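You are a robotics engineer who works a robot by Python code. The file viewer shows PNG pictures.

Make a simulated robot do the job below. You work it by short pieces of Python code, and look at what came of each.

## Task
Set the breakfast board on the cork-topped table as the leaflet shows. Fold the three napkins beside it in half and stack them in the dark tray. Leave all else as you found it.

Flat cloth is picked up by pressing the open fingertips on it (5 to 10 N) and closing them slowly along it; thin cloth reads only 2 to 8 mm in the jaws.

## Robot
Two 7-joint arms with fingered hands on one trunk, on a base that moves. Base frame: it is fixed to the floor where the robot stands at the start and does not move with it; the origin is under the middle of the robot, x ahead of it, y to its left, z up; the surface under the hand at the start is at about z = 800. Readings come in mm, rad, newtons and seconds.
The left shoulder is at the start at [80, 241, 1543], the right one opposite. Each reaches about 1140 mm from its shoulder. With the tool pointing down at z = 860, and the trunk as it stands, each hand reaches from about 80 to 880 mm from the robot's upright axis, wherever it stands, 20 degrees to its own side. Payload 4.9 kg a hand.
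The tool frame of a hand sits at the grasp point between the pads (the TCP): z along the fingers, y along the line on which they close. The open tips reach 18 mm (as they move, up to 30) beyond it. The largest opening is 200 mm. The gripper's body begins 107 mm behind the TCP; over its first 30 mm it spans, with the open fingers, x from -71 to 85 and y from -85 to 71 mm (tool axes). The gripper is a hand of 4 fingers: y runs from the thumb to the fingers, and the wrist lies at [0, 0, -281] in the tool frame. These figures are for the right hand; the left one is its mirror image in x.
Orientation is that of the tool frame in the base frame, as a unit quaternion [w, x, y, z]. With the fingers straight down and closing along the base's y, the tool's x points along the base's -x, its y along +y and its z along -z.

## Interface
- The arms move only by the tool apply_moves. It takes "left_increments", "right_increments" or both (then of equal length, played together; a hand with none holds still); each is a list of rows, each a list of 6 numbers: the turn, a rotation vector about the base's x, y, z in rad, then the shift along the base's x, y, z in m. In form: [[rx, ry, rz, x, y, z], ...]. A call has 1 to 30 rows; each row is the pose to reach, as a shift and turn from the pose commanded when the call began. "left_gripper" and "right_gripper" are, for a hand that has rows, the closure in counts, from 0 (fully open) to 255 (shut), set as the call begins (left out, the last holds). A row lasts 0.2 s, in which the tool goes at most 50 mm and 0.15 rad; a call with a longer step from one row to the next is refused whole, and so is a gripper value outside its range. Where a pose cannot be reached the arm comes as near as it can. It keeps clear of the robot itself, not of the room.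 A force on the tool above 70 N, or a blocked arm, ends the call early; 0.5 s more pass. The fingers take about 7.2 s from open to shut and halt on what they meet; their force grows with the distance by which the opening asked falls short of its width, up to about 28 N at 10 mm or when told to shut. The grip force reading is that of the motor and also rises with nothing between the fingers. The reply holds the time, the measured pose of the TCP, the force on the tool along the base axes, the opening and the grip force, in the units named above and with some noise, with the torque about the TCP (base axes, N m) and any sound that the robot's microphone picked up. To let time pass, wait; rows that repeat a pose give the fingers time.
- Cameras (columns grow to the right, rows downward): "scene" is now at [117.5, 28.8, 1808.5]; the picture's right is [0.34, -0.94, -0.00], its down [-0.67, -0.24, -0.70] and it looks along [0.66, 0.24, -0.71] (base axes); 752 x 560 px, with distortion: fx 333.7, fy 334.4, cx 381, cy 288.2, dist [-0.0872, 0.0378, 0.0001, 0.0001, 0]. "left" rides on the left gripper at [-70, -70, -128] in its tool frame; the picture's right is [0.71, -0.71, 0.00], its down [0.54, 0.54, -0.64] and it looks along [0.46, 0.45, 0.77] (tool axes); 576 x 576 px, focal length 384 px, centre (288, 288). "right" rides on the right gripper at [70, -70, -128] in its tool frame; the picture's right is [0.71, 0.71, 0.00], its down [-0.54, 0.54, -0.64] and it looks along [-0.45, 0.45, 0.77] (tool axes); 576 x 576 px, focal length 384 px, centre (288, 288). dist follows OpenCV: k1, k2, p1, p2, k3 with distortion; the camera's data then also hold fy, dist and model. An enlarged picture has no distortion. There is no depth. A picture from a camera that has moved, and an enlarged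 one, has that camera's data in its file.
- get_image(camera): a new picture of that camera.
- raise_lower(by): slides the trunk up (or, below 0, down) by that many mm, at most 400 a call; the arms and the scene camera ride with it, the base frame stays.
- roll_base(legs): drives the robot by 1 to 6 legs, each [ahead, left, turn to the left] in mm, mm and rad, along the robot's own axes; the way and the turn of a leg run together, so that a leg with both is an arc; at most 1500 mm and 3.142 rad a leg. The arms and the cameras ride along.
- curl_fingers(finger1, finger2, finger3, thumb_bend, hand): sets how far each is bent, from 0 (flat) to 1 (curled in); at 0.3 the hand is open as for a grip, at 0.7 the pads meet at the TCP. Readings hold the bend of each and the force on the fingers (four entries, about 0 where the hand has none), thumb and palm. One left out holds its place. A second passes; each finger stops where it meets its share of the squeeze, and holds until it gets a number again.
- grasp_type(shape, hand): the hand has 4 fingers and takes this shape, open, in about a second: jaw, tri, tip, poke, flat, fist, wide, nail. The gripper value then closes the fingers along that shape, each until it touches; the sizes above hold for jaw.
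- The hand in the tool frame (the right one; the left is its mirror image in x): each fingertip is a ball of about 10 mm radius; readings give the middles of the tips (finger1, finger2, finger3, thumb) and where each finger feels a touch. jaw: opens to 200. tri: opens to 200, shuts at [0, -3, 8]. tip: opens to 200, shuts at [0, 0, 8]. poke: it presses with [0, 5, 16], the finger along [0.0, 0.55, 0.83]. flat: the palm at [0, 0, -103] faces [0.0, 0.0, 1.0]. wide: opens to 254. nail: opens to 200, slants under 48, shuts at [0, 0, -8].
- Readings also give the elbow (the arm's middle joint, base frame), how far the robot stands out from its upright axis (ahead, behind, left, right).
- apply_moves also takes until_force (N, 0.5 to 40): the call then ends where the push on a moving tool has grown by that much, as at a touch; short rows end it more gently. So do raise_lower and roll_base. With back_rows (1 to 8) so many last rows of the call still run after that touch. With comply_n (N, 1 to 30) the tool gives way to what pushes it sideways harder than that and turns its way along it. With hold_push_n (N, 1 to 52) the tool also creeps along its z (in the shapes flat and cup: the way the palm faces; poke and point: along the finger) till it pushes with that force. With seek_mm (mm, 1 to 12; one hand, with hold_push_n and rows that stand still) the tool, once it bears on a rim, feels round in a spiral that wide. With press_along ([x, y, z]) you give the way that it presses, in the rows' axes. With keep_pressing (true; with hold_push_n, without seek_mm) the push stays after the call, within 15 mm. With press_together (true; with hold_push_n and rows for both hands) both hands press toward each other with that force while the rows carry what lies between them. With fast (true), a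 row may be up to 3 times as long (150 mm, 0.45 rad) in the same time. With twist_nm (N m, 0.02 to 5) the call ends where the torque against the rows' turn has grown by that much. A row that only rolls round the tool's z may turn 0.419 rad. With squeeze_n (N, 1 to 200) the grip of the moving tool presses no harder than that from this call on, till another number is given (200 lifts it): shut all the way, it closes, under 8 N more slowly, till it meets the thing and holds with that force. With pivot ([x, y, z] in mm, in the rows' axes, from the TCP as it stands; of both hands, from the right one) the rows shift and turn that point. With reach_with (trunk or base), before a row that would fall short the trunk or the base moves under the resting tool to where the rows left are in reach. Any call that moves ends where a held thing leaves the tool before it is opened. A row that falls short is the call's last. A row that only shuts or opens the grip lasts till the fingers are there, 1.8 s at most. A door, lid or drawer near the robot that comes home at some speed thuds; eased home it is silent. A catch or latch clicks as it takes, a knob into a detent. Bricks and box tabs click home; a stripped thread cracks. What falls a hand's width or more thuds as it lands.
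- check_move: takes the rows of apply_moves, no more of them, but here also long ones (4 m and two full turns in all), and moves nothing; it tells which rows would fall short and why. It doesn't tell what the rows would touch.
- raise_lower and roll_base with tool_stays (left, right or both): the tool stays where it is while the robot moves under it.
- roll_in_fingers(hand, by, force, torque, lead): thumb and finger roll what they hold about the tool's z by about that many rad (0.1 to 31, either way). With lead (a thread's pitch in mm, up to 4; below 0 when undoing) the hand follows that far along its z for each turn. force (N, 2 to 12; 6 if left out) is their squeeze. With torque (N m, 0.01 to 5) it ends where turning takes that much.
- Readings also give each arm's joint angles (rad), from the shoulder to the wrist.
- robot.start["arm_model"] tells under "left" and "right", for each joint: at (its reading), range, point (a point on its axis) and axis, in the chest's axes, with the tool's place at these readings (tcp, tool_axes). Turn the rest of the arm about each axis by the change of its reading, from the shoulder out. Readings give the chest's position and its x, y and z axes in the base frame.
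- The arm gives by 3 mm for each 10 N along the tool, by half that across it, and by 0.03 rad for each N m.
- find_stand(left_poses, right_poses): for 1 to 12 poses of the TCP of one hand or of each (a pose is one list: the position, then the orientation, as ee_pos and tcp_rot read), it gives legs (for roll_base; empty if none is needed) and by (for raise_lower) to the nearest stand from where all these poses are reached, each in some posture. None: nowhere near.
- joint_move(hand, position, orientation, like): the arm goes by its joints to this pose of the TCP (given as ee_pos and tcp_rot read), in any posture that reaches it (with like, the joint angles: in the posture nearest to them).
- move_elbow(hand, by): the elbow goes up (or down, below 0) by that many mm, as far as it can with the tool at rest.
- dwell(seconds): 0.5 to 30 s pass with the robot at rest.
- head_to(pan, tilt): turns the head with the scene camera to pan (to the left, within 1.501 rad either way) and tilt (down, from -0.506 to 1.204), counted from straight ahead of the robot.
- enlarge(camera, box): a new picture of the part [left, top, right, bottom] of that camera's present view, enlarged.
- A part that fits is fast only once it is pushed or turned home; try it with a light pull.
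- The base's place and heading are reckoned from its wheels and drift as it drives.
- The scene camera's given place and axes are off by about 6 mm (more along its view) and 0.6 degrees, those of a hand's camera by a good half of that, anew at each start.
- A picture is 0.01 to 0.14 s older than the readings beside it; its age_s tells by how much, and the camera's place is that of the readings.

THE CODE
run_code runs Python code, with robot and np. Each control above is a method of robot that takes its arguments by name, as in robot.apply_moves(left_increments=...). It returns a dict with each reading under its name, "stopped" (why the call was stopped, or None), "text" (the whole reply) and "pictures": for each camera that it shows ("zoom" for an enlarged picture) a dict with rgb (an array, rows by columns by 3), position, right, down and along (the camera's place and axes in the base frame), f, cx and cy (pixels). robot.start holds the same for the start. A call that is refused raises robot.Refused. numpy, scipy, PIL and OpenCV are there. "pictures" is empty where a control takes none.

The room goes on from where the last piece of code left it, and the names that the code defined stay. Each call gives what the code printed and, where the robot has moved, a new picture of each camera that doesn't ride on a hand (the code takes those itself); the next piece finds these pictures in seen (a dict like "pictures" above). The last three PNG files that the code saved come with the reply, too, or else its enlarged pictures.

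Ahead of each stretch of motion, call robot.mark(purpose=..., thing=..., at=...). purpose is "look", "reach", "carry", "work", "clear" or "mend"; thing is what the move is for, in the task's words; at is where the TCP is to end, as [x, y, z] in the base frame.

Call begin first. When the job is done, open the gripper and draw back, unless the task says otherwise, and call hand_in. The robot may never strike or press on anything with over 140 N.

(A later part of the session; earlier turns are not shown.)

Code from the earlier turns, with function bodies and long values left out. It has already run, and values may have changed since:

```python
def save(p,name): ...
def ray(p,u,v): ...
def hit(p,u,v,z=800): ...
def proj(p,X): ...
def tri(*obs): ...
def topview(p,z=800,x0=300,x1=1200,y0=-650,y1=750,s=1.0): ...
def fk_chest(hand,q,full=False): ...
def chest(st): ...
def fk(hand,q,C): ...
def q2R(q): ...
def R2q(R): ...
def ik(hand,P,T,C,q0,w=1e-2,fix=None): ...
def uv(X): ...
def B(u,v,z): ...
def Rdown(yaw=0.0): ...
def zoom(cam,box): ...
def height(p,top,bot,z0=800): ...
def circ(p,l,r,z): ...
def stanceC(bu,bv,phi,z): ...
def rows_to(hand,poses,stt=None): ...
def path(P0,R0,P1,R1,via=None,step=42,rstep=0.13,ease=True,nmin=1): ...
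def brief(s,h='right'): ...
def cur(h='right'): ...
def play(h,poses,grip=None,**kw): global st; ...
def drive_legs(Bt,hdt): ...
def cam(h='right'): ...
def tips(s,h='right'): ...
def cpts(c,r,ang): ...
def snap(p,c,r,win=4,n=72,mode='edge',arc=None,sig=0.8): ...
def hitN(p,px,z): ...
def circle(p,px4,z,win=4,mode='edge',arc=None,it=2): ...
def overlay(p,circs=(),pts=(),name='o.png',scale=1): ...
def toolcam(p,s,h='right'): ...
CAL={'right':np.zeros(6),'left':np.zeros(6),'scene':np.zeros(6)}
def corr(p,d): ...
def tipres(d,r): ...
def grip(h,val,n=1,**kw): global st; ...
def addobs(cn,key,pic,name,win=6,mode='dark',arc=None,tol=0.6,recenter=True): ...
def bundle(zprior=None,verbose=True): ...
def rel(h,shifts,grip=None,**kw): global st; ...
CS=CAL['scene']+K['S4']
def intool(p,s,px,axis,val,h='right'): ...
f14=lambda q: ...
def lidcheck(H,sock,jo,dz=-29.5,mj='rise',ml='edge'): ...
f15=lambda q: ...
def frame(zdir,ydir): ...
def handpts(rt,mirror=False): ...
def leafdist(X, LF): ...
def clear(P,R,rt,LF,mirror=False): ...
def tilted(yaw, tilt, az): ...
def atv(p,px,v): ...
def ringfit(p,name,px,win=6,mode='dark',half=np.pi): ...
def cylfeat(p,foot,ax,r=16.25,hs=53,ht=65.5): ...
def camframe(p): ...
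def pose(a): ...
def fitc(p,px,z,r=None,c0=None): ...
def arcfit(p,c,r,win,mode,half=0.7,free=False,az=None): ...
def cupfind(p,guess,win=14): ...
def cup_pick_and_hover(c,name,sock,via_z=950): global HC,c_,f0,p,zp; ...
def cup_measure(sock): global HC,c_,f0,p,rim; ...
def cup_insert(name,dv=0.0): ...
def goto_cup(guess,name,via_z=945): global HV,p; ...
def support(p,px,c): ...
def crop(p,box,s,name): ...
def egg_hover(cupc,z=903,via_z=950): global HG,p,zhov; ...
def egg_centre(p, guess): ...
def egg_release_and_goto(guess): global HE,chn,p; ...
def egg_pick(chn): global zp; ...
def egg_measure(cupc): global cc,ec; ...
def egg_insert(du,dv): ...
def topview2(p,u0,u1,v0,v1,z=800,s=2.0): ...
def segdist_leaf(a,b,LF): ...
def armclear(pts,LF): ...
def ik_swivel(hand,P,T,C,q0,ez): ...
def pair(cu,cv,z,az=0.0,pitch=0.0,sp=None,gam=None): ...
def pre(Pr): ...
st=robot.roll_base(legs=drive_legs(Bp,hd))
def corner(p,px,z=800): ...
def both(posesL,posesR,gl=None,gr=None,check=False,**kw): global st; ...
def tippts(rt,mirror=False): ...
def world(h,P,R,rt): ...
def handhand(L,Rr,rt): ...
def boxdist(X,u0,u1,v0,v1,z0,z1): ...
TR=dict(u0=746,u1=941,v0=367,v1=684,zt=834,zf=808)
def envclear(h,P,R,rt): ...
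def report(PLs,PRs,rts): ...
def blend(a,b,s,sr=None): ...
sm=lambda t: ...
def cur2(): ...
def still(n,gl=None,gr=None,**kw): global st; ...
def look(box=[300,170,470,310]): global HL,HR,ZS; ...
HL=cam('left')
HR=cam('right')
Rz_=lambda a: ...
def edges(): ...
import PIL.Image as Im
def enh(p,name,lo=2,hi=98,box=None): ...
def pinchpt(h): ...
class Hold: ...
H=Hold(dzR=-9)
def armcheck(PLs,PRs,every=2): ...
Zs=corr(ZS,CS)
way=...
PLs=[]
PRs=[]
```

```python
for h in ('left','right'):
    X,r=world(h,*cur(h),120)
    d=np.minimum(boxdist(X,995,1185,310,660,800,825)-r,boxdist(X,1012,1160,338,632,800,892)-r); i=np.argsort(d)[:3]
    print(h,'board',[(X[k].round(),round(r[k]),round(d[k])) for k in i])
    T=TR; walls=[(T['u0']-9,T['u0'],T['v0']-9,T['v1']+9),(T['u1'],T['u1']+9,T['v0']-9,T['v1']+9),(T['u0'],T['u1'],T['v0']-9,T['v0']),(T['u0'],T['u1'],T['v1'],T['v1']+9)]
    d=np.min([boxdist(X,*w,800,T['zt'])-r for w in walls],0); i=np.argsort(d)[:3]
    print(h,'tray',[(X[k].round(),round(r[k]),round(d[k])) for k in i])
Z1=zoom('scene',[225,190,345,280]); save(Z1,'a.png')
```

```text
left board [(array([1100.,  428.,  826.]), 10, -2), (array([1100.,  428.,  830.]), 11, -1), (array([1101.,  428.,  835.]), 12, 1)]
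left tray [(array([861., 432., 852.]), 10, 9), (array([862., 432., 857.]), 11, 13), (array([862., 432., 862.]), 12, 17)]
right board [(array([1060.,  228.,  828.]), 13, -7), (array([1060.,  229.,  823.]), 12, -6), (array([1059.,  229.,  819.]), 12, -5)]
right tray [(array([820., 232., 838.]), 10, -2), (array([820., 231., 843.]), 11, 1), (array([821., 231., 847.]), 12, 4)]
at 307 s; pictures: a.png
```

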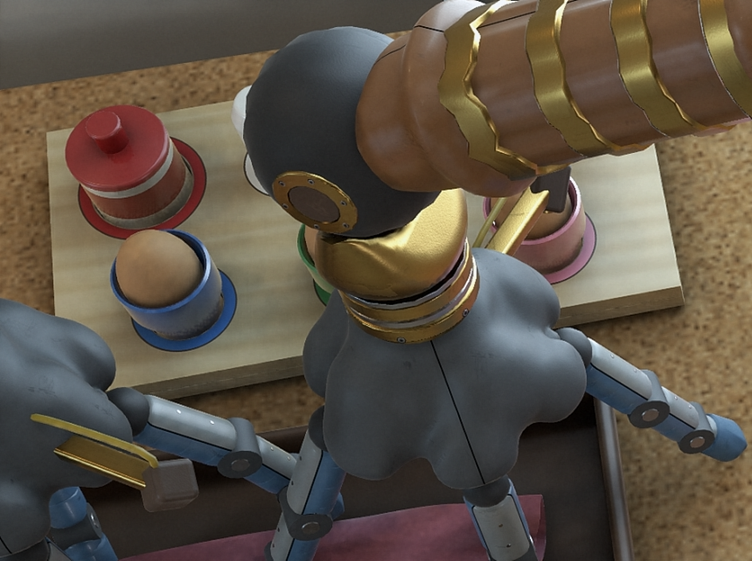

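```python
robot.mark(purpose='clear',thing='pink napkin',at=[float(x) for x in cur('left')[0]+np.array([0,0,90])])
L0=cur('left'); R0=cur('right')
n=6
PLs=[(L0[0]+np.array([0,0,dz]),L0[1]) for dz in (0,0,0,1,3,5)]
PRs=[(R0[0]+np.array([0,0,dz]),R0[1]) for dz in (0,0,0,2,5,9)]
both(PLs,PRs,gl=200,gr=200)
for h in ('left','right'): print(h,st[h+'_fingertips'],st[h+'_gripper_width'],uv(pinchpt(h)))
look([215,240,330,330])
```

```text
t 309.0 stop None | pos [981.6 429.8 852. ] uv [870.44 624.98 852.  ] F [-0.8, 1.3, -2.4] w 44.0 g 0.1 | elbow [ 581.16  823.23 1316.  ] q [1.021, 1.061, -1.981, 1.473, 1.124, -1.251, 0.831] chest z 1548.8
t 309.0 stop None | pos [941.  229.7 840.8] uv [872.44 420.81 840.8 ] F [0.7, 0.2, -0.6] w 42.9 g 0.1 | elbow [ 740.16   96.41 1331.  ] q [-0.054, 1.093, -1.89, 1.011, 1.414, -1.105, -2.176] chest z 1548.8
left [[-145.8, -0.1, -12.5], [0.0, 31.9, 7.0], [145.5, -0.4, -11.4], [-0.7, -31.7, 7.9]] 44.0 [869.78 624.66 844.58]
right [[144.9, 0.5, -11.3], [0.8, 31.2, 7.8], [-141.9, -0.3, -9.7], [0.2, -30.9, 7.8]] 42.9 [871.47 420.34 833.06]
at 309 s; pictures: scene, a.png, b.png, c.png
```

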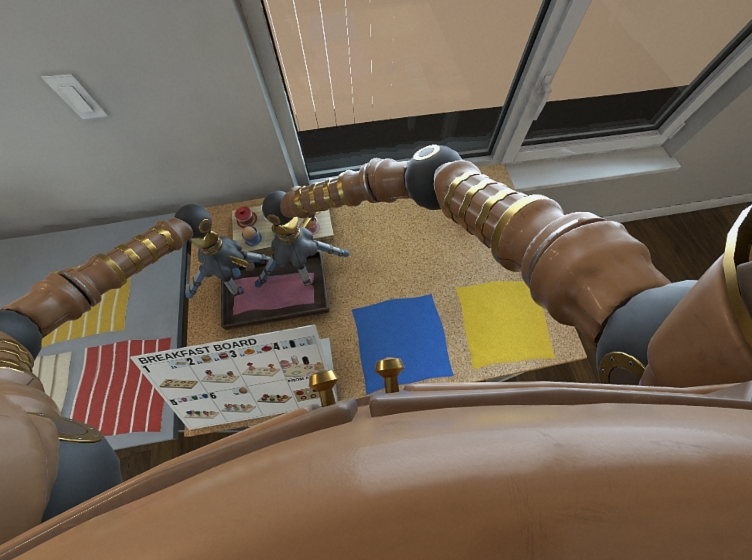

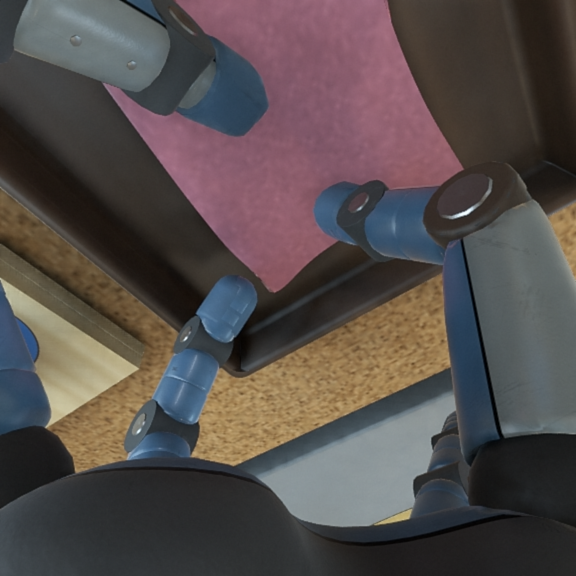

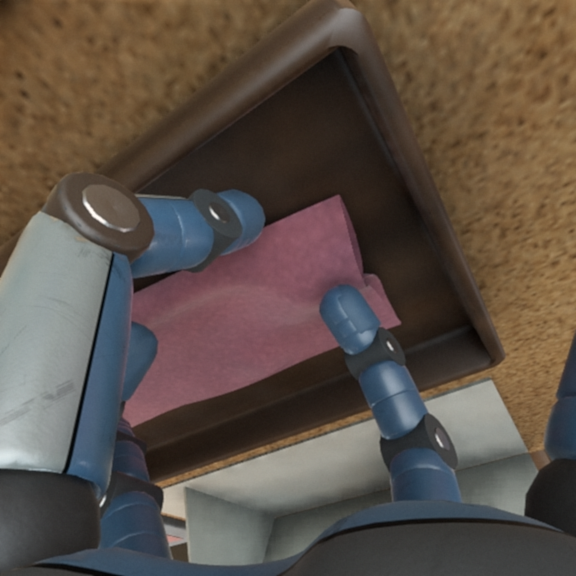

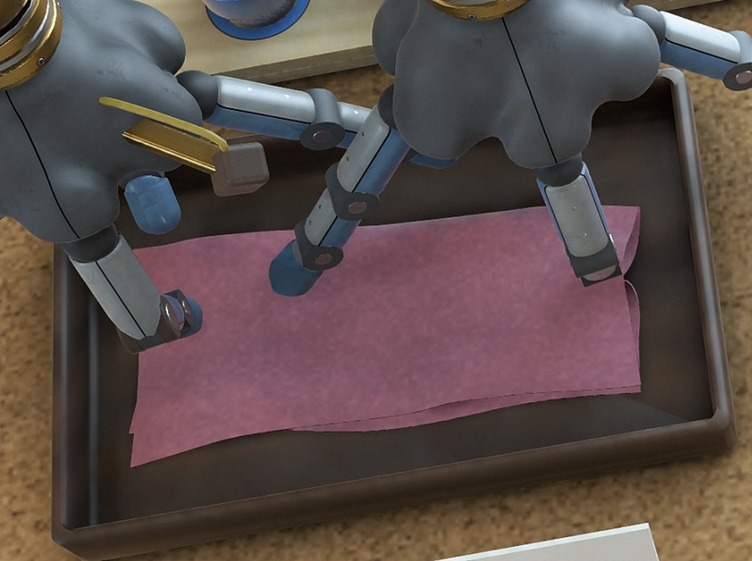

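```python
Zs=corr(ZS,CS)
for n,px,z in (('topNL',(131,467),811),('botNL',(130,434),808),('foldL',(142,250),813),('foldM',(400,222),815),('foldR',(640,206),818),('tuck',(630,281),815),('topNR',(640,384),811),('botNR',(640,391),808),('topM',(400,412),811),('botM',(400,427),808)):
    print(n,uv(hit(Zs,*px,z)).round())
Z2=zoom('right',[270,160,450,340]); save(Z2,'b.png')
Z1=zoom('scene',[290,262,325,305]); save(Z1,'a.png')
Z3=zoom('left',[200,130,480,330]); save(Z3,'c.png')
```

```text
topNL [782. 660. 811.]
botNL [801. 661. 808.]
foldL [902. 651. 813.]
foldM [890. 517. 815.]
foldR [873. 391. 818.]
tuck [833. 402. 815.]
topNR [776. 404. 811.]
botNR [774. 405. 808.]
topM [785. 525. 811.]
botM [778. 527. 808.]
at 309 s; pictures: b.png, a.png, c.png
```

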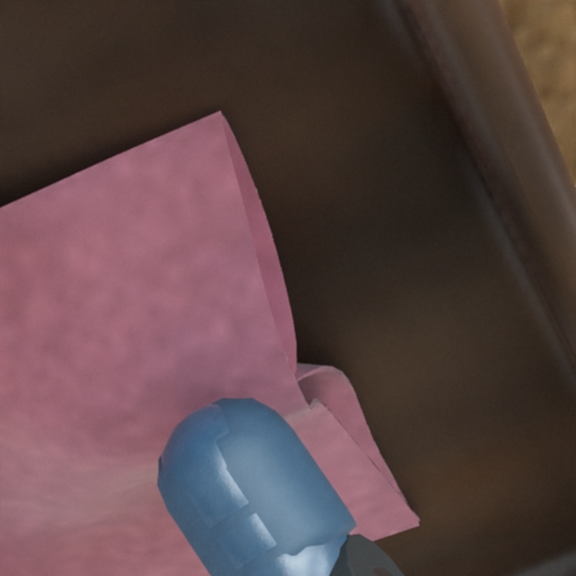

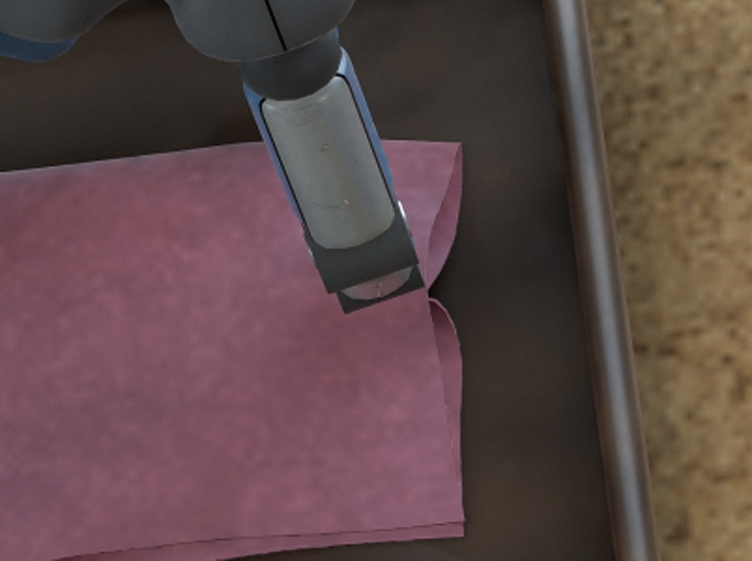

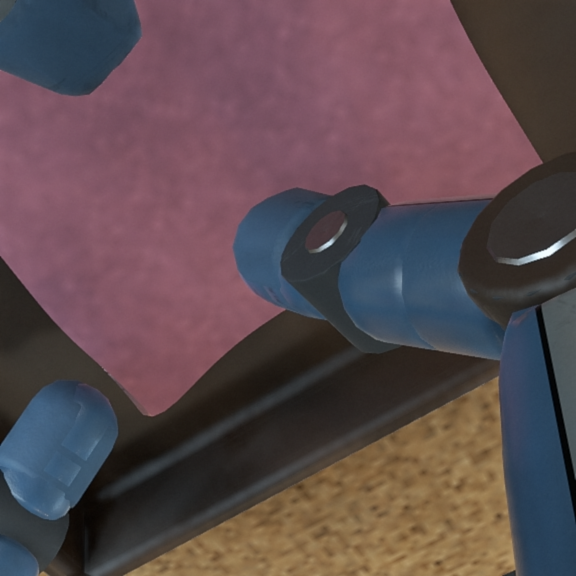

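```python
import cv2
def enh2(p,name,sig=3):
    a=p['rgb'].astype(np.float32)
    m=(a[...,0]>a[...,1]*1.25)&(a[...,2]>a[...,1]*1.02)
    g=cv2.GaussianBlur(a.sum(2)*m,(0,0),sig)/np.maximum(cv2.GaussianBlur(m.astype(np.float32),(0,0),sig),1e-3)
    l,h=np.percentile(g[m],[2,99]); o=np.clip((g-l)/(h-l),0,1)*255
    out=a*0.5; out[m]=o[m][:,None]
    Im.fromarray(out.astype(np.uint8)).save(name)
Z1=zoom('scene',[225,262,325,322]); enh2(Z1,'a.png',4)
Z2=zoom('right',[110,170,420,440]); enh2(Z2,'b.png',4)
Z3=zoom('left',[100,0,480,320]); enh2(Z3,'c.png',4)
```

```text
at 309 s; pictures: a.png, b.png, c.png
```

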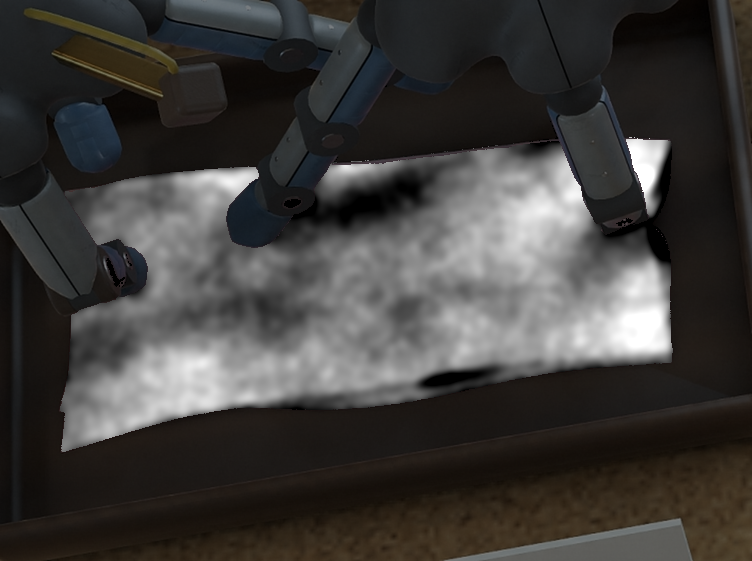

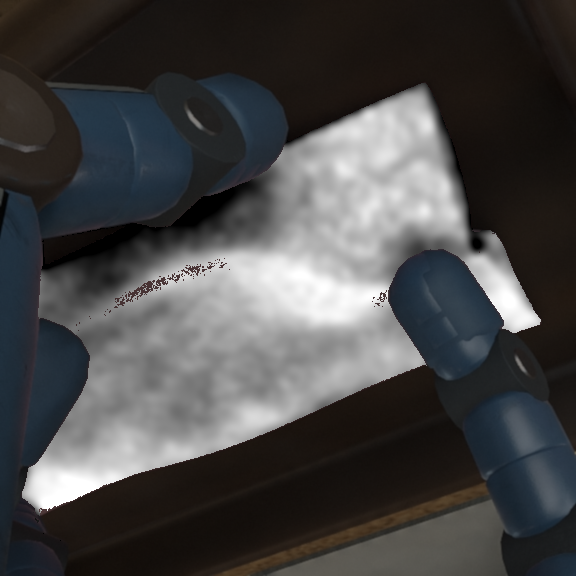

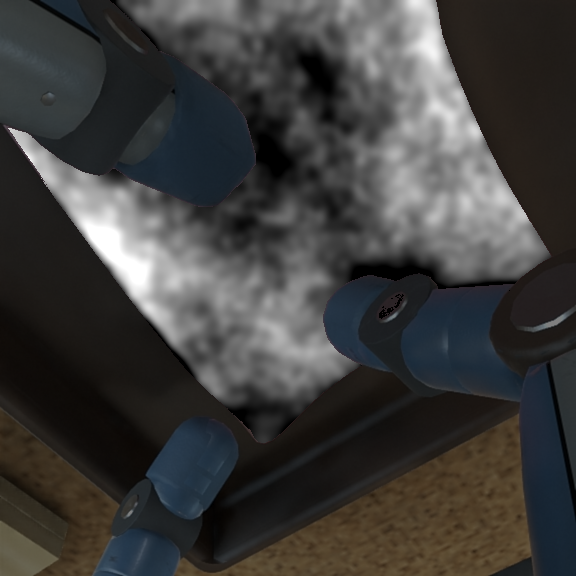

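```python
Hr=corr(HR,CAL['right'])
for n,o in (('foldR',((Zs,640,206),(Hr,339,195))),('tuck',((Zs,625,277),(Hr,363,275))),('NR',((Zs,640,391),(Hr,401,323)))):
    X,e=tri(*o); print(n,uv(X).round(1),e)
for n,o in (('topNL',((Zs,131,467),(HL,476,175))),):
    pass
for z in (810,820,830): print(uv(hit(HL,273,292,z)).round(1))
```

```text
foldR [877.1 392.3 810.7] [0.1, 0.1]
tuck [834.4 403.5 817.2] [0.3, 0.3]
NR [774.  404.8 807.5] [0.2, 0.2]
[897.4 657.8 810. ]
[893.5 651.3 820. ]
[889.6 644.8 830. ]
at 309 s; pictures: none, as the robot has not moved
```

```python
def sweep(ps,u0,u1,v0,v1,zs,s=1.5,win=7,mask=None):
    sc=[]
    for z in zs:
        ims=[];ms=[]
        for p in ps:
            t=topview2(p,u0,u1,v0,v1,z,s).astype(np.float32)
            m=mask(t).astype(np.float32); m=cv2.erode(m,np.ones((5,5)))
            g=np.log(t.sum(2)+1)
            def bl(x,sg): return cv2.GaussianBlur(x*m,(0,0),sg)/np.maximum(cv2.GaussianBlur(m,(0,0),sg),1e-3)
            ims.append((bl(g,1.2*s)-bl(g,5*s))*m); ms.append(m)
        tot=0;w=0
        for i in range(len(ps)):
            for j in range(i):
                m=ms[i]*ms[j]; G=lambda x: cv2.GaussianBlur(x*m,(0,0),win*s)
                c=G(ims[i]*ims[j])/np.sqrt(G(ims[i]**2)*G(ims[j]**2)+1e-12); ww=G(np.ones_like(m))
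                tot=tot+c*ww; w=w+ww
        sc.append(tot/np.maximum(w,0.3))
    sc=np.array(sc); return np.array(zs)[sc.argmax(0)],sc.max(0)
pk=lambda a:(a[...,0]>a[...,1]*1.25)&(a[...,2]>a[...,1]*1.02)
zz,cf=sweep([corr(Z1,CS),corr(Z2,CAL['right']),Z3],770,910,390,670,np.arange(804,845,1.0),mask=pk)
np.set_printoptions(linewidth=200)
print('     ',np.arange(660,390,-20))
for u in range(900,770,-10):
    print(u,' '.join(('%4d'%(zz[int((910-u)*1.5),int((670-v)*1.5)]-800) if cf[int((910-u)*1.5),int((670-v)*1.5)]>0.45 else '   .') for v in range(660,390,-20)))
```

```text
[660 640 620 600 580 560 540 520 500 480 460 440 420 400]
900    .    .    .    .    .    .    .    .    .    .    .    .    .    .
890    .    .    .   32   33    .    .    .    .    .    .    .    .    .
880    .    .    .   33   38    .    .    .    .   32   16   16    .    .
870    .    .    .    .    .    .    .    .   44   32    .    .    .   15
860    .    .    .    .   22    .    .   44    .    .    .    .    .   16
850    .    .    .    .    .    .    .   44    .    .    .    .    .   18
840    .    .    .    .   11    .    .    .    .    .    .    .    .   16
830    .    .    .   16    .    .    .   44    .    .    .    .    .   16
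820    .    .    .    .    .    .    8    .    .    .    .   21    .   15
810    .    .    .    .    .    8    .    .    .    .    .    .    .   13
800    .    .    .    .    .    .    .    .   23    .    .    .    .   10
790    .    .   40    .    9    .    .    .    .   10    9    .    .    .
780    .    .    .    .    9    .    .    .   11   10    9    .    .    .
at 309 s; pictures: none, as the robot has not moved
```

```python
def sil(p,v,z,u0=860,u1=930):
    us=np.arange(u0,u1,0.5); w=proj(p,[B(u,v,z) for u in us]); a=p['rgb'].astype(float)
    ok=(w[:,0]>=0)&(w[:,0]<a.shape[1]-1)&(w[:,1]>=0)&(w[:,1]<a.shape[0]-1)
    c=a[np.clip(w[:,1].round().astype(int),0,a.shape[0]-1),np.clip(w[:,0].round().astype(int),0,a.shape[1]-1)]
    m=pk(c)&ok&(c[:,0]>70)
    return us[np.where(m)[0].max()] if m.any() else np.nan
Zs1=corr(Z1,CS)
for v in (400,440,470,500,530,560,590,620,645):
    print(v,[(z-800,sil(Zs1,v,z),sil(Hr,v,z),sil(HL,v,z)) for z in (810,820,830,840)])
```

```text
400 [(10, np.float64(878.5), np.float64(878.5), nan), (20, np.float64(873.5), np.float64(885.0), nan), (30, np.float64(868.5), np.float64(891.5), nan), (40, np.float64(863.5), np.float64(898.0), nan)]
440 [(10, np.float64(882.0), np.float64(878.0), nan), (20, np.float64(881.0), np.float64(884.5), nan), (30, np.float64(876.0), np.float64(892.0), nan), (40, np.float64(871.0), np.float64(899.0), nan)]
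470 [(10, np.float64(888.0), np.float64(879.0), nan), (20, np.float64(883.0), np.float64(891.0), nan), (30, np.float64(877.5), np.float64(897.0), nan), (40, np.float64(872.5), np.float64(904.0), nan)]
500 [(10, np.float64(890.0), np.float64(887.0), nan), (20, np.float64(884.5), np.float64(892.5), nan), (30, np.float64(879.0), np.float64(890.0), nan), (40, np.float64(874.0), np.float64(872.0), nan)]
530 [(10, np.float64(892.5), nan, nan), (20, np.float64(887.0), nan, nan), (30, np.float64(882.0), nan, nan), (40, np.float64(877.5), nan, nan)]
560 [(10, np.float64(878.5), nan, np.float64(894.0)), (20, np.float64(862.5), nan, np.float64(890.5)), (30, nan, nan, np.float64(887.0)), (40, nan, nan, np.float64(883.0))]
590 [(10, np.float64(902.0), nan, np.float64(897.5)), (20, np.float64(896.5), nan, np.float64(893.5)), (30, np.float64(891.5), nan, np.float64(890.0)), (40, np.float64(886.5), nan, np.float64(886.0))]
620 [(10, np.float64(904.5), nan, np.float64(899.5)), (20, np.float64(899.0), nan, np.float64(895.0)), (30, np.float64(894.0), nan, np.float64(890.5)), (40, np.float64(888.0), nan, np.float64(886.5))]
645 [(10, np.float64(903.5), nan, np.float64(898.0)), (20, np.float64(898.5), nan, np.float64(893.5)), (30, np.float64(892.5), nan, np.float64(888.5)), (40, nan, nan, nan)]
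at 309 s; pictures: none, as the robot has not moved
```

```python
def fartip(h,P=None,R=None):
    if P is None: P,R=cur(h)
    t=np.array(st[h+'_fingertips']); c=[t[1],t[3]]; k=int(np.argmax([uv(P+R@x)[0] for x in c])); return c[k]
fL=fartip('left'); fR=fartip('right')
def poseFar(uL,uR,zL,zR,pitch,vL=630,vR=425):
    a,b=H.at(860,522.5,840,pitch=pitch)
    return (B(uL,vL,zL)-a[1]@fL,a[1]),(B(uR,vR,zR)-b[1]@fR,b[1])
for h,f in (('left',fL),('right',fR)):
    P,R=cur(h); print(h,f,uv(P+R@f))
way=[(898,892,835,831,0.16),(892,876,829,829,0.21),(889,869,824,824,0.24),(889,868,819.5,819.5,0.25),(889,868,818.6,818.6,0.25)]
PLs=[];PRs=[]
for w in way:
    a,b=poseFar(*w); PLs.append(a); PRs.append(b)
e=poseFar(911,890,818.6,818.6,0.25)
report(PLs+[e[0]],PRs+[e[1]],31)
print(both(PLs+[e[0]],PRs+[e[1]],check=True))
for h,(P,R) in (('left',e[0]),('right',e[1])):
    print(h,[uv(P+R@np.array(t)).round() for t in st[h+'_fingertips']])
```

```text
left [ 0.  31.9  7. ] [900.82 630.93 841.61]
right [  0.2 -30.9   7.8] [901.65 426.73 829.51]
[868. 624. 847.] [863. 419. 844.] rt 31 hh 14 {'leaf': 210, 'tray': 16, 'board': 55, 'holder': 403}
[863. 624. 842.] [848. 419. 843.] rt 31 hh 24 {'leaf': 203, 'tray': 16, 'board': 59, 'holder': 406}
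[860. 624. 838.] [841. 419. 839.] rt 31 hh 28 {'leaf': 202, 'tray': 14, 'board': 59, 'holder': 407}
[860. 624. 834.] [841. 419. 835.] rt 31 hh 29 {'leaf': 204, 'tray': 10, 'board': 55, 'holder': 407}
[860. 624. 833.] [841. 419. 834.] rt 31 hh 29 {'leaf': 204, 'tray': 10, 'board': 55, 'holder': 407}
[882. 624. 833.] [863. 419. 834.] rt 31 hh 29 {'leaf': 225, 'tray': -7, 'board': 38, 'holder': 403}
every row is in reach
left fingertips at the last pose, as now bent (base frame): [[993.0, 279.0, 839.0], [1022.0, 426.0, 818.0], [999.0, 570.0, 852.0], [960.0, 427.0, 833.0]]
right fingertips at the last pose, as now bent (base frame): [[930.0, 85.0, 837.0], [898.0, 231.0, 834.0], [936.0, 371.0, 851.0], [959.0, 230.0, 818.0]]
left [array([912., 481., 838.]), array([911., 630., 819.]), array([858., 767., 851.]), array([850., 617., 832.])]
right [array([892., 277., 837.]), array([831., 412., 834.]), array([839., 558., 851.]), array([890., 425., 819.])]
at 309 s; pictures: scene
```

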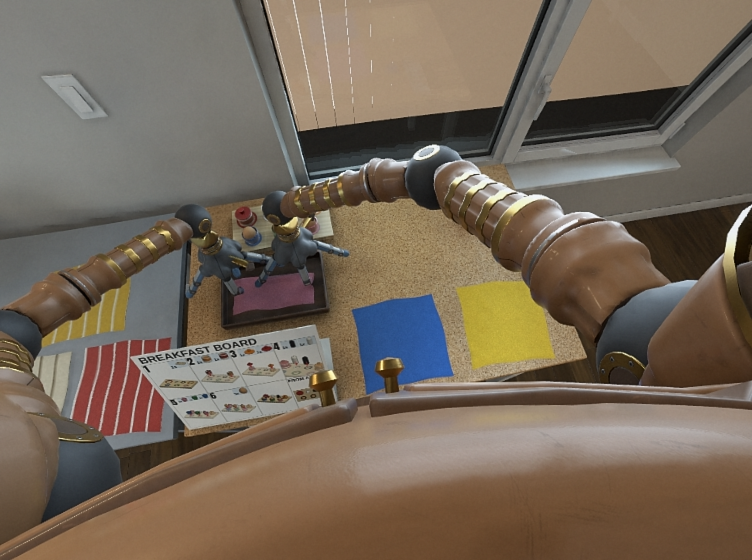

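```python
T=TR; walls=[(T['u0']-9,T['u0'],T['v0']-9,T['v1']+9),(T['u1'],T['u1']+9,T['v0']-9,T['v1']+9),(T['u0'],T['u1'],T['v0']-9,T['v0']),(T['u0'],T['u1'],T['v1'],T['v1']+9)]
for pitch in (0.12,0.18,0.25):
  for uL in (904,908):
    e=poseFar(uL,890,818.6,818.6,pitch)
    for h,(P,R) in (('left',e[0]),('right',e[1])):
        X,r=world(h,P,R,31); d=np.min([boxdist(X,*w,800,T['zt'])-r for w in walls],0); k=np.argmin(d)
        print(pitch,uL,h,uv(X[k]).round(),r[k],round(d[k],1))
```

```text
0.12 904 left [927. 634. 844.] 14.166666666666666 3.0
0.12 904 right [918. 430. 850.] 14.333333333333334 13.6
0.12 908 left [931. 634. 844.] 14.166666666666666 -0.2
0.12 908 right [918. 430. 850.] 14.333333333333334 13.6
0.18 904 left [928. 634. 842.] 14.166666666666666 1.0
0.18 904 right [920. 430. 848.] 14.333333333333334 11.1
0.18 908 left [932. 634. 842.] 14.166666666666666 -2.2
0.18 908 right [920. 430. 848.] 14.333333333333334 11.1
0.25 904 left [930. 634. 840.] 14.166666666666666 -1.3
0.25 904 right [926. 430. 851.] 14.5 8.2
0.25 908 left [934. 634. 840.] 14.166666666666666 -4.6
0.25 908 right [926. 430. 851.] 14.5 8.2
at 309 s; pictures: none, as the robot has not moved
```

```python
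way=[(897,892,835,831,0.14),(891,876,829,829,0.17),(888,869,823,823,0.18),(888,868,819.3,819.3,0.18),(888,868,818.6,818.6,0.18),
     (891,873,818.6,818.6,0.18),(895,879,818.6,818.6,0.18),(899,886,818.6,818.6,0.18),(903,892,818.6,818.6,0.18)]
PLs=[];PRs=[]
for w in way:
    a,b=poseFar(*w); PLs.append(a); PRs.append(b)
assert min(handhand(a,b,31) for a,b in zip(PLs,PRs))>5
robot.mark(purpose='mend',thing='pink napkin',at=[float(x) for x in PRs[-1][0]])
both(PLs,PRs)
for h,f in (('left',1),('right',3)):
    P,R=cur(h); print(h,st[h+'_fingertips'],st[h+'_finger forces'],uv(P+R@np.array(st[h+'_fingertips'][f])))
look([215,240,330,330])
```

```text
t 311.3 stop None | pos [983.3 428.1 831.1] uv [872.46 623.67 831.1 ] F [-3.3, -0.1, 0.6] w 43.3 g 0.0 | elbow [ 597.48  804.22 1309.  ] q [0.958, 1.038, -1.97, 1.36, 1.176, -1.255, 0.784] chest z 1549.2
t 311.3 stop None | pos [931.7 230.1 831.8] uv [863.26 419.27 831.8 ] F [-0.3, 1.1, -0.4] w 44.0 g 0.0 | elbow [ 734.26  105.38 1323.  ] q [-0.079, 1.068, -1.864, 0.934, 1.484, -1.131, -2.26] chest z 1549.2
left [[-145.8, -0.1, -12.5], [0.3, 28.8, 8.1], [145.5, -0.4, -11.4], [-0.7, -31.7, 7.9]] [0.1, 2.3, 0.0, 0.0, 0.0, 0.0] [898.9  629.64 818.45]
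right [[144.9, 0.5, -11.3], [0.8, 31.2, 7.8], [-141.9, -0.3, -9.7], [0.2, -30.9, 7.8]] [0.0, 0.0, 0.0, 0.0, 0.1, 0.1] [891.63 425.22 818.55]
at 311 s; pictures: scene, a.png, b.png, c.png
```

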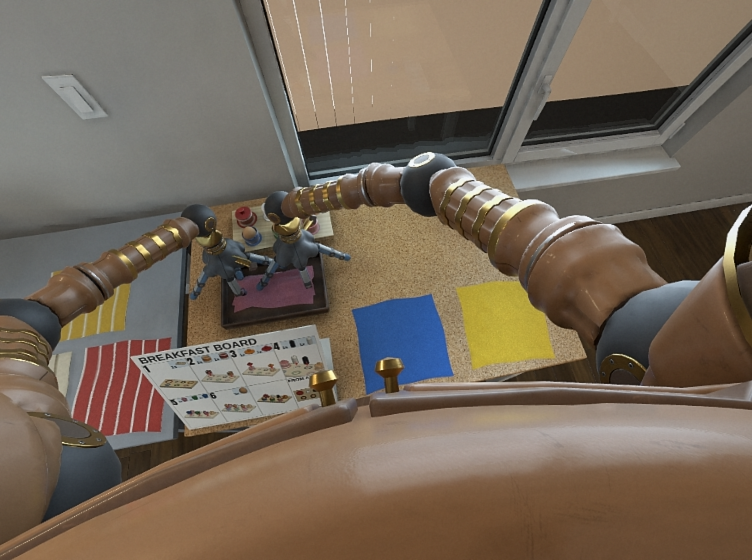

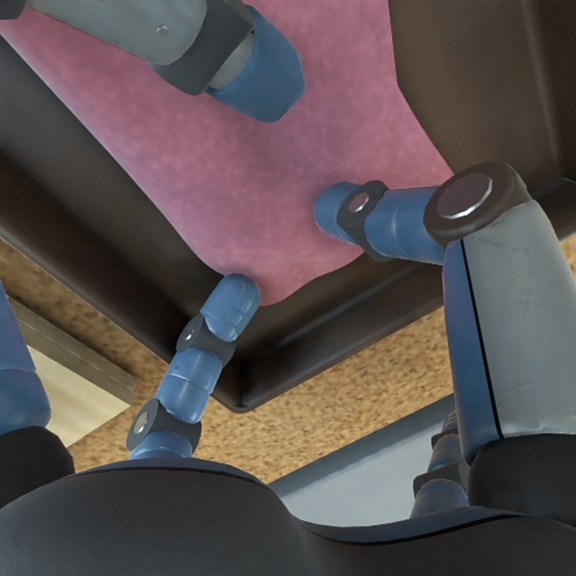

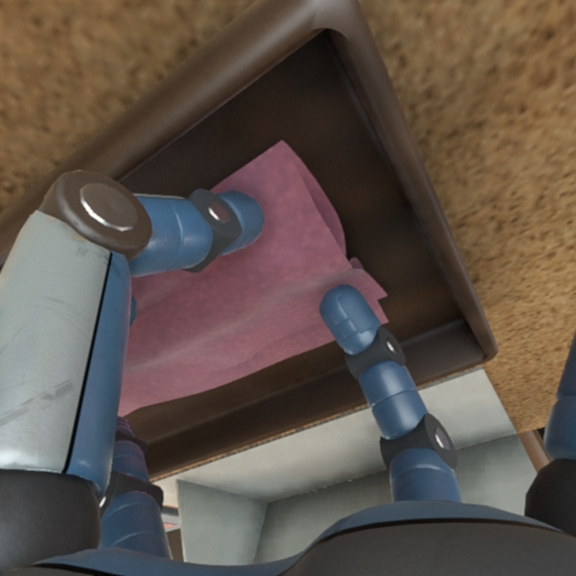

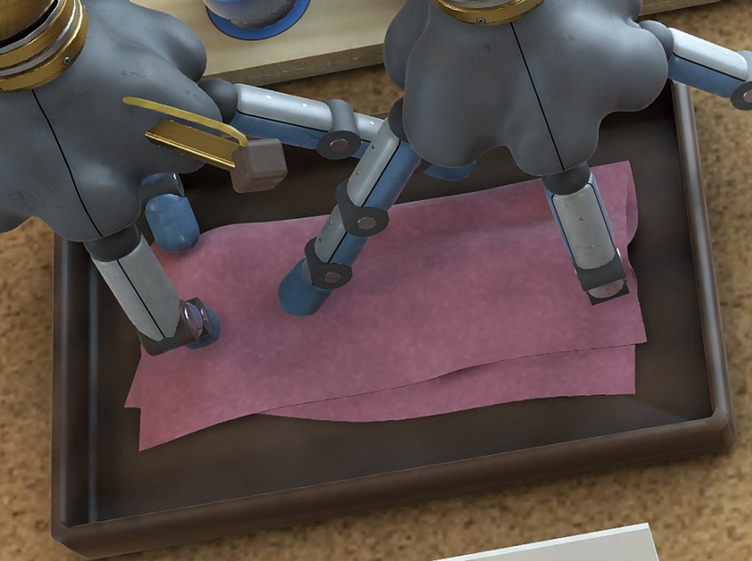

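```python
Zs=corr(ZS,CS)
for n,px,z in (('topNL',(139,451),810),('botNL',(124,406),808),('foldL2',(215,228),813),('foldM',(400,205),813),('foldR',(629,161),811),('topNR',(647,342),812),('botNR',(635,393),808),('topM',(400,383),811),('botM',(400,419),808),('cross',(255,413),810)):
    print(n,uv(hit(Zs,*px,z)).round())
for px in ((50,501),(722,392),(683,42)): pass
Z2=zoom('right',[250,120,450,340]); save(Z2,'b.png')
Z1=zoom('scene',[285,258,325,305]); save(Z1,'a.png')
Z3=zoom('scene',[222,265,275,322]); save(Z3,'c.png')
```

```text
topNL [790. 656. 810.]
botNL [817. 664. 808.]
foldL2 [907. 613. 813.]
foldM [901. 517. 813.]
foldR [905. 395. 811.]
topNR [798. 398. 812.]
botNR [773. 408. 808.]
topM [801. 524. 811.]
botM [783. 526. 808.]
cross [799. 598. 810.]
at 311 s; pictures: b.png, a.png, c.png
```

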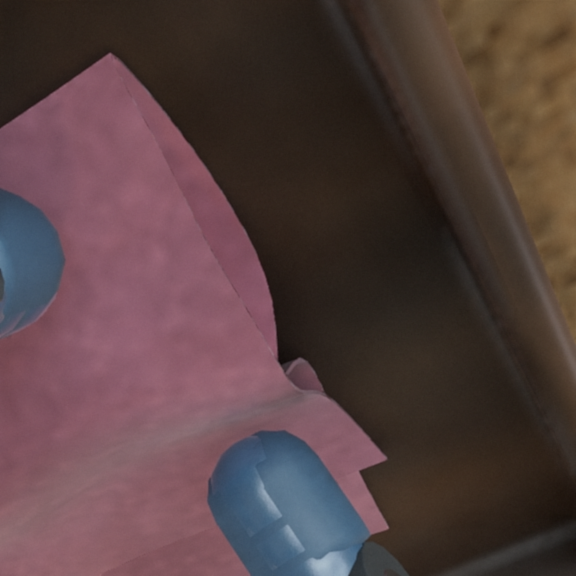

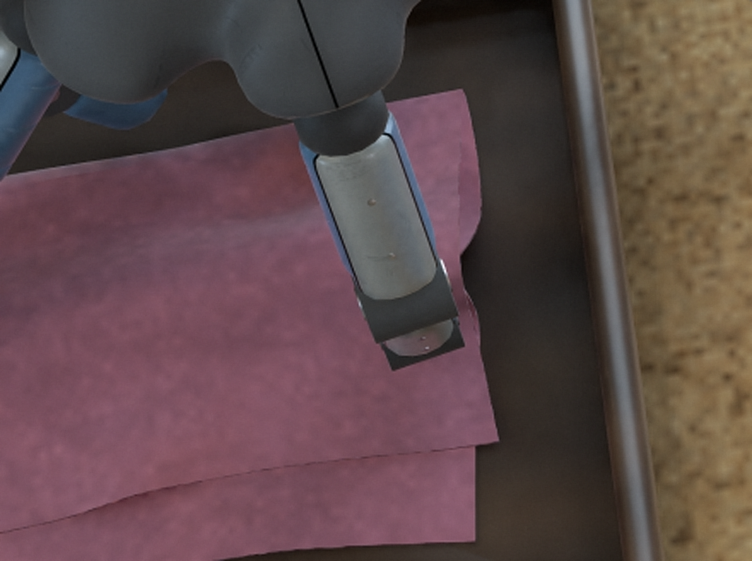

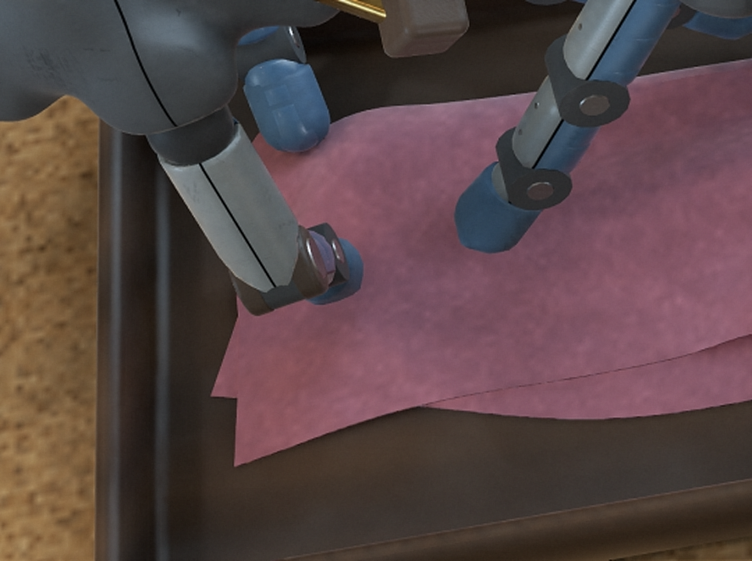

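```python
nL=np.array([-0.7,-31.7,7.9]); nR=np.array([0.8,31.2,7.8])
def poseNear(uL,uR,zL,zR,pitch,vL=647,vR=428):
    a,b=H.at(860,522.5,840,pitch=pitch)
    return (B(uL,vL,zL)-a[1]@nL,a[1]),(B(uR,vR,zR)-b[1]@nR,b[1])
for h,f in (('left',nL),('right',nR)):
    P,R=cur(h); print(h,uv(P+R@f))
way=[(838,830,837,837,0.16,618,413),(830,820,841,841,0.06,624,416),(815,802,838,838,-0.06,635,422),(802,786,830,830,-0.16,644,427),(796,780,822,822,-0.2),(796,780,817.5,817.5,-0.2),(796,780,816.6,816.6,-0.2),
     (801,784,816.6,816.6,-0.2),(808,789,816.6,816.6,-0.2),(815,795,816.6,816.6,-0.2),(816,796,820,820,-0.2),(820,800,827,827,-0.2),(828,808,828,828,-0.2,643,428)]
PLs=[];PRs=[]
for w in way:
    a,b=poseNear(*w); PLs.append(a); PRs.append(b)
report(PLs,PRs,31)
print(both(PLs,PRs,check=True)[:200])
armcheck(PLs,PRs,4)
for h,(P,R) in (('left',PLs[6]),('right',PRs[6])):
    print(h,[uv(P+R@np.array(t)).round() for t in st[h+'_fingertips']])
```

```text
left [840.64 616.73 828.43]
right [831.92 412.35 829.73]
[870. 625. 840.] [861. 420. 840.] rt 31 hh 18 {'leaf': 209, 'tray': 11, 'board': 53, 'holder': 404}
[861. 631. 847.] [851. 423. 847.] rt 31 hh 21 {'leaf': 183, 'tray': 26, 'board': 67, 'holder': 409}
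[845. 642. 848.] [832. 429. 848.] rt 31 hh 25 {'leaf': 151, 'tray': 27, 'board': 92, 'holder': 420}
[831. 651. 843.] [815. 434. 842.] rt 31 hh 29 {'leaf': 112, 'tray': 10, 'board': 111, 'holder': 430}
[825. 654. 836.] [808. 435. 836.] rt 31 hh 29 {'leaf': 92, 'tray': 0, 'board': 117, 'holder': 433}
[825. 654. 832.] [808. 435. 831.] rt 31 hh 29 {'leaf': 91, 'tray': -3, 'board': 116, 'holder': 432}
[825. 654. 831.] [808. 435. 830.] rt 31 hh 29 {'leaf': 91, 'tray': -4, 'board': 116, 'holder': 432}
[830. 654. 831.] [812. 435. 830.] rt 31 hh 30 {'leaf': 95, 'tray': -1, 'board': 111, 'holder': 431}
[837. 654. 831.] [817. 435. 830.] rt 31 hh 32 {'leaf': 100, 'tray': 3, 'board': 104, 'holder': 430}
[844. 654. 831.] [823. 435. 830.] rt 31 hh 33 {'leaf': 105, 'tray': 8, 'board': 97, 'holder': 428}
[845. 654. 834.] [824. 435. 834.] rt 31 hh 33 {'leaf': 107, 'tray': 11, 'board': 97, 'holder': 428}
[849. 654. 841.] [828. 435. 841.] rt 31 hh 33 {'leaf': 113, 'tray': 14, 'board': 96, 'holder': 427}
[857. 650. 842.] [836. 435. 842.] rt 31 hh 32 {'leaf': 121, 'tray': 19, 'board': 89, 'holder': 425}
every row is in reach
left fingertips at the last pose, as now bent (base frame): [[968.0, 311.0, 860.0], [1004.0, 456.0, 840.0], [975.0, 602.0, 849.0], [944.0, 457.0, 828.0]]
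right fingertips at the 
left [(0, 0.0, 143, 1310), (4, 0.0, 61, 1297), (8, 0.0, 64, 1294), (12, 0.0, 81, 1299)] [ 1.27  1.03 -2.12  1.68  0.76 -1.02  0.97]
right [(0, 0.0, 214, 1327), (4, 0.0, 87, 1330), (8, 0.0, 94, 1328), (12, 0.0, 116, 1336)] [-0.02  1.12 -2.04  1.34  0.95 -1.06 -1.65]
left [array([849., 511., 849.]), array([854., 660., 829.]), array([795., 797., 836.]), array([796., 647., 817.])]
right [array([833., 293., 847.]), array([780., 428., 817.]), array([780., 574., 834.]), array([840., 441., 829.])]
at 311 s; pictures: scene
```

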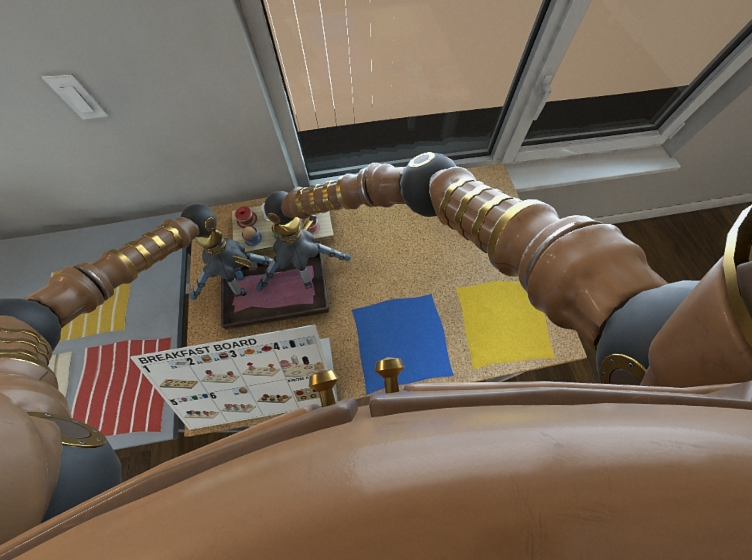

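```python
nL=np.array([-0.5,-40.0,7.9]); nR=np.array([0.5,40.0,7.8])
way=[(831,823,835,835,0.16,616,411),(826,818,840,840,0.07,622,414),(815,803,838,838,-0.05,634,421),(803,788,831,831,-0.15,644,427),(796,782,824,824,-0.19),(796,782,822.5,822.5,-0.19)]
PLs=[];PRs=[]
for w in way:
    a,b=poseNear(*w); PLs.append(a); PRs.append(b)
e=poseNear(796,782,816.6,816.6,-0.19)
report(PLs+[e[0]],PRs+[e[1]],40)
ok=min(min(envclear('left',*a,40).values()) for a in PLs)>1 and min(min(envclear('right',*b,40).values()) for b in PRs)>1
if ok:
    robot.mark(purpose='mend',thing='pink napkin',at=[float(x) for x in e[1][0]])
    both(PLs,PRs,gl=177,gr=177)
    for h,f in (('left',3),('right',1)):
        P,R=cur(h); print(h,st[h+'_fingertips'],st[h+'_finger forces'],uv(P+R@np.array(st[h+'_fingertips'][f])))
    look([215,240,330,330])
```

```text
[871. 624. 837.] [863. 419. 836.] rt 40 hh 18 {'leaf': 212, 'tray': 0, 'board': 48, 'holder': 403}
[866. 630. 846.] [858. 422. 845.] rt 40 hh 18 {'leaf': 192, 'tray': 14, 'board': 58, 'holder': 407}
[854. 642. 848.] [842. 429. 848.] rt 40 hh 24 {'leaf': 161, 'tray': 25, 'board': 79, 'holder': 418}
[840. 652. 845.] [826. 435. 844.] rt 40 hh 27 {'leaf': 126, 'tray': 13, 'board': 95, 'holder': 428}
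[833. 655. 840.] [819. 436. 839.] rt 40 hh 27 {'leaf': 106, 'tray': 3, 'board': 102, 'holder': 431}
[833. 655. 838.] [819. 436. 837.] rt 40 hh 27 {'leaf': 106, 'tray': 2, 'board': 102, 'holder': 431}
[833. 655. 832.] [819. 436. 832.] rt 40 hh 27 {'leaf': 104, 'tray': -1, 'board': 100, 'holder': 431}
at 311 s; pictures: none, as the robot has not moved
```

```python
way=[(827,820,837,837,0.16,616,411),(823,815,841,841,0.07,622,414),(814,802,838,838,-0.05,634,421),(803,788,831,831,-0.15,644,427),(796,782,824,824,-0.19),(796,782,822.5,822.5,-0.19)]
PLs=[];PRs=[]
for w in way:
    a,b=poseNear(*w); PLs.append(a); PRs.append(b)
ok=min(min(envclear('left',*a,40).values()) for a in PLs)>1 and min(min(envclear('right',*b,40).values()) for b in PRs)>1
print(ok)
if ok:
    robot.mark(purpose='mend',thing='pink napkin',at=[float(x) for x in e[1][0]])
    both(PLs,PRs,gl=177,gr=177)
    for h,f in (('left',3),('right',1)):
        P,R=cur(h); print(h,st[h+'_fingertips'],st[h+'_finger forces'],uv(P+R@np.array(st[h+'_fingertips'][f])))
    look([215,240,330,330])
```

```text
True
t 313.2 stop None | pos [952.4 466.4 838.3] uv [834.25 654.69 838.3 ] F [-0.1, -1.5, -0.6] w 61.4 g 0.0 | elbow [ 478.75  871.96 1306.  ] q [1.311, 1.051, -2.168, 1.733, 0.742, -1.018, 0.986] chest z 1548.5
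t 313.2 stop None | pos [891.2 256.  837.2] uv [818.26 436.16 837.2 ] F [0.6, -0.4, -0.3] w 62.2 g 0.1 | elbow [ 748.12   87.88 1344.  ] q [-0.04, 1.14, -2.084, 1.374, 0.969, -1.049, -1.578] chest z 1548.5
left [[-145.8, -0.1, -12.5], [-0.4, 40.1, 7.9], [145.5, -0.4, -11.4], [0.0, -39.9, 7.7]] [0.1, 0.1, 0.1, 0.0, 0.0, 0.1] [797.28 647.26 823.15]
right [[144.9, 0.5, -11.3], [0.6, 40.3, 7.9], [-145.9, 0.1, -14.6], [-0.2, -40.5, 8.1]] [0.0, 0.0, 0.0, 0.0, 0.1, 0.0] [780.89 427.98 822.24]
at 313 s; pictures: scene, a.png, b.png, c.png
```

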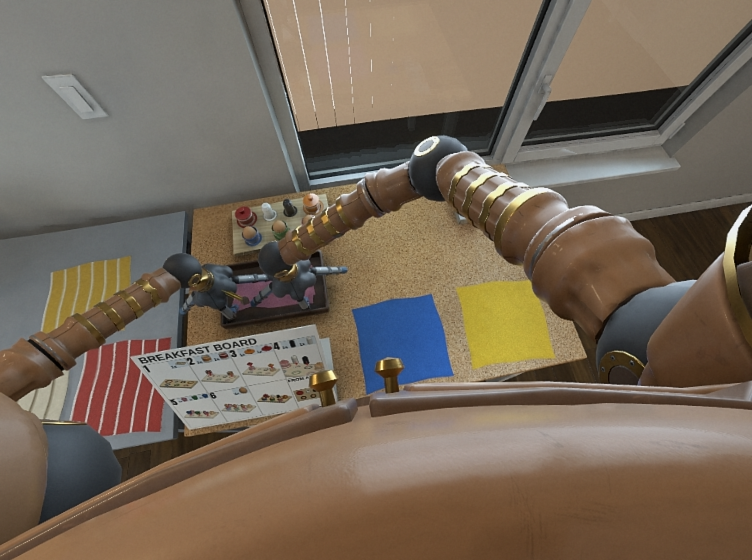

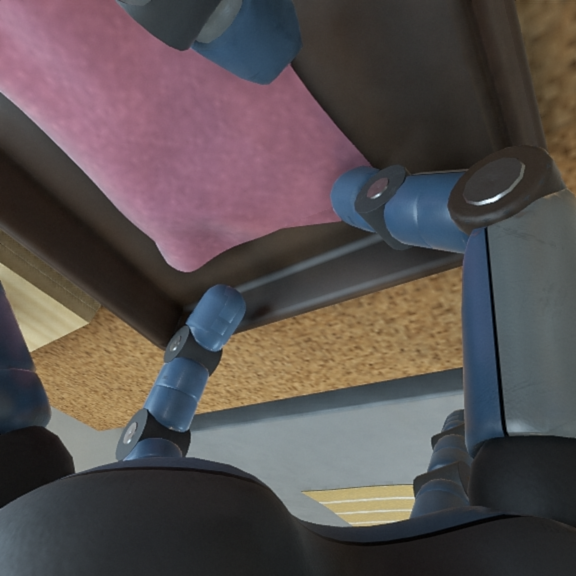

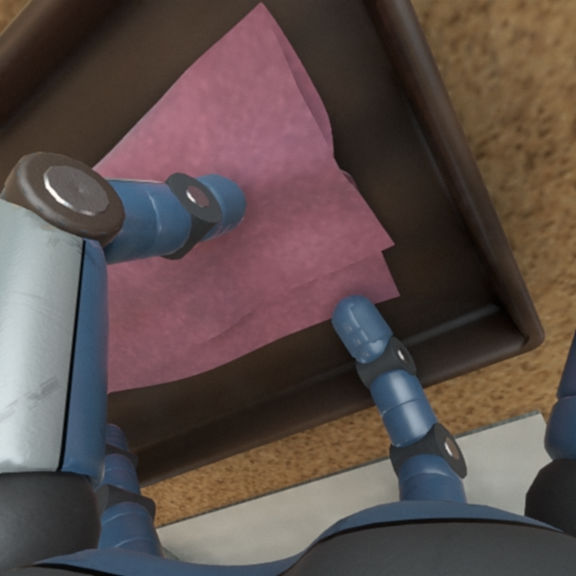

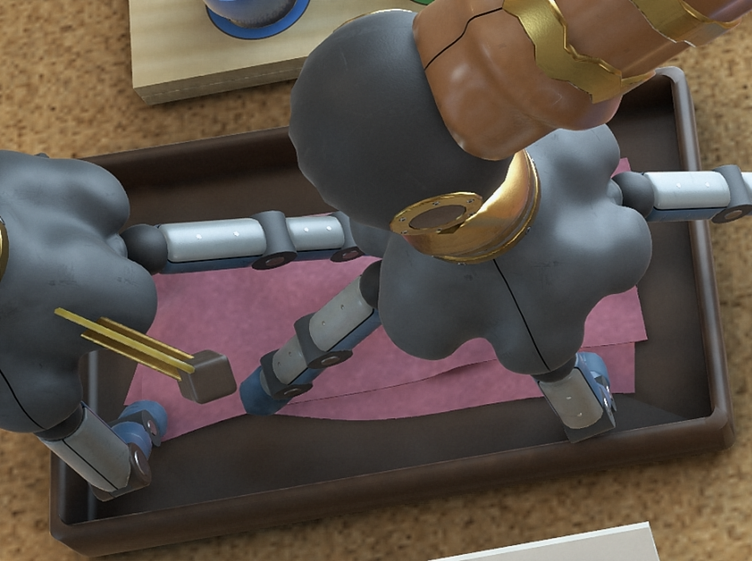

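```python
way=[(797,781,817.5,817.5,-0.19),(797,781,816.6,816.6,-0.19),(801,785,816.6,816.6,-0.19),(808,790,816.6,816.6,-0.19),(816,796,816.6,816.6,-0.19),(817,797,818,818,-0.19),(818,798,824,824,-0.19),(826,808,827,827,-0.19,643,428)]
PLs=[];PRs=[]
for w in way:
    a,b=poseNear(*w); PLs.append(a); PRs.append(b)
both(PLs,PRs)
for h,f in (('left',3),('right',1)):
    P,R=cur(h); print(h,st[h+'_fingertips'],st[h+'_finger forces'],uv(P+R@np.array(st[h+'_fingertips'][f])))
look([215,240,330,330])
```

```text
t 315.3 stop None | pos [979.6 457.  842.5] uv [862.81 651.17 842.5 ] F [-1.0, 0.0, -1.2] w 60.3 g 0.0 | elbow [ 497.11  862.58 1304.  ] q [1.262, 1.04, -2.115, 1.682, 0.77, -1.023, 0.97] chest z 1548.4
t 315.3 stop None | pos [918.  250.4 841.7] uv [845.63 436.27 841.7 ] F [-1.3, 0.9, -0.6] w 63.3 g 0.1 | elbow [ 750.28   87.32 1347.  ] q [-0.038, 1.147, -2.066, 1.325, 0.993, -1.031, -1.644] chest z 1548.4
left [[-145.8, -0.1, -12.5], [-0.4, 40.1, 7.9], [145.5, -0.4, -11.4], [-0.1, -40.6, 8.6]] [0.0, 0.0, 0.1, 0.0, 0.0, 0.0] [825.54 643.11 826.13]
right [[144.9, 0.5, -11.3], [0.0, 40.9, 8.2], [-145.9, 0.1, -14.6], [-0.2, -40.5, 8.1]] [0.0, 0.0, 0.0, 0.0, 0.0, 0.0] [807.79 428.36 826.04]
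at 315 s; pictures: scene, a.png, b.png, c.png
```

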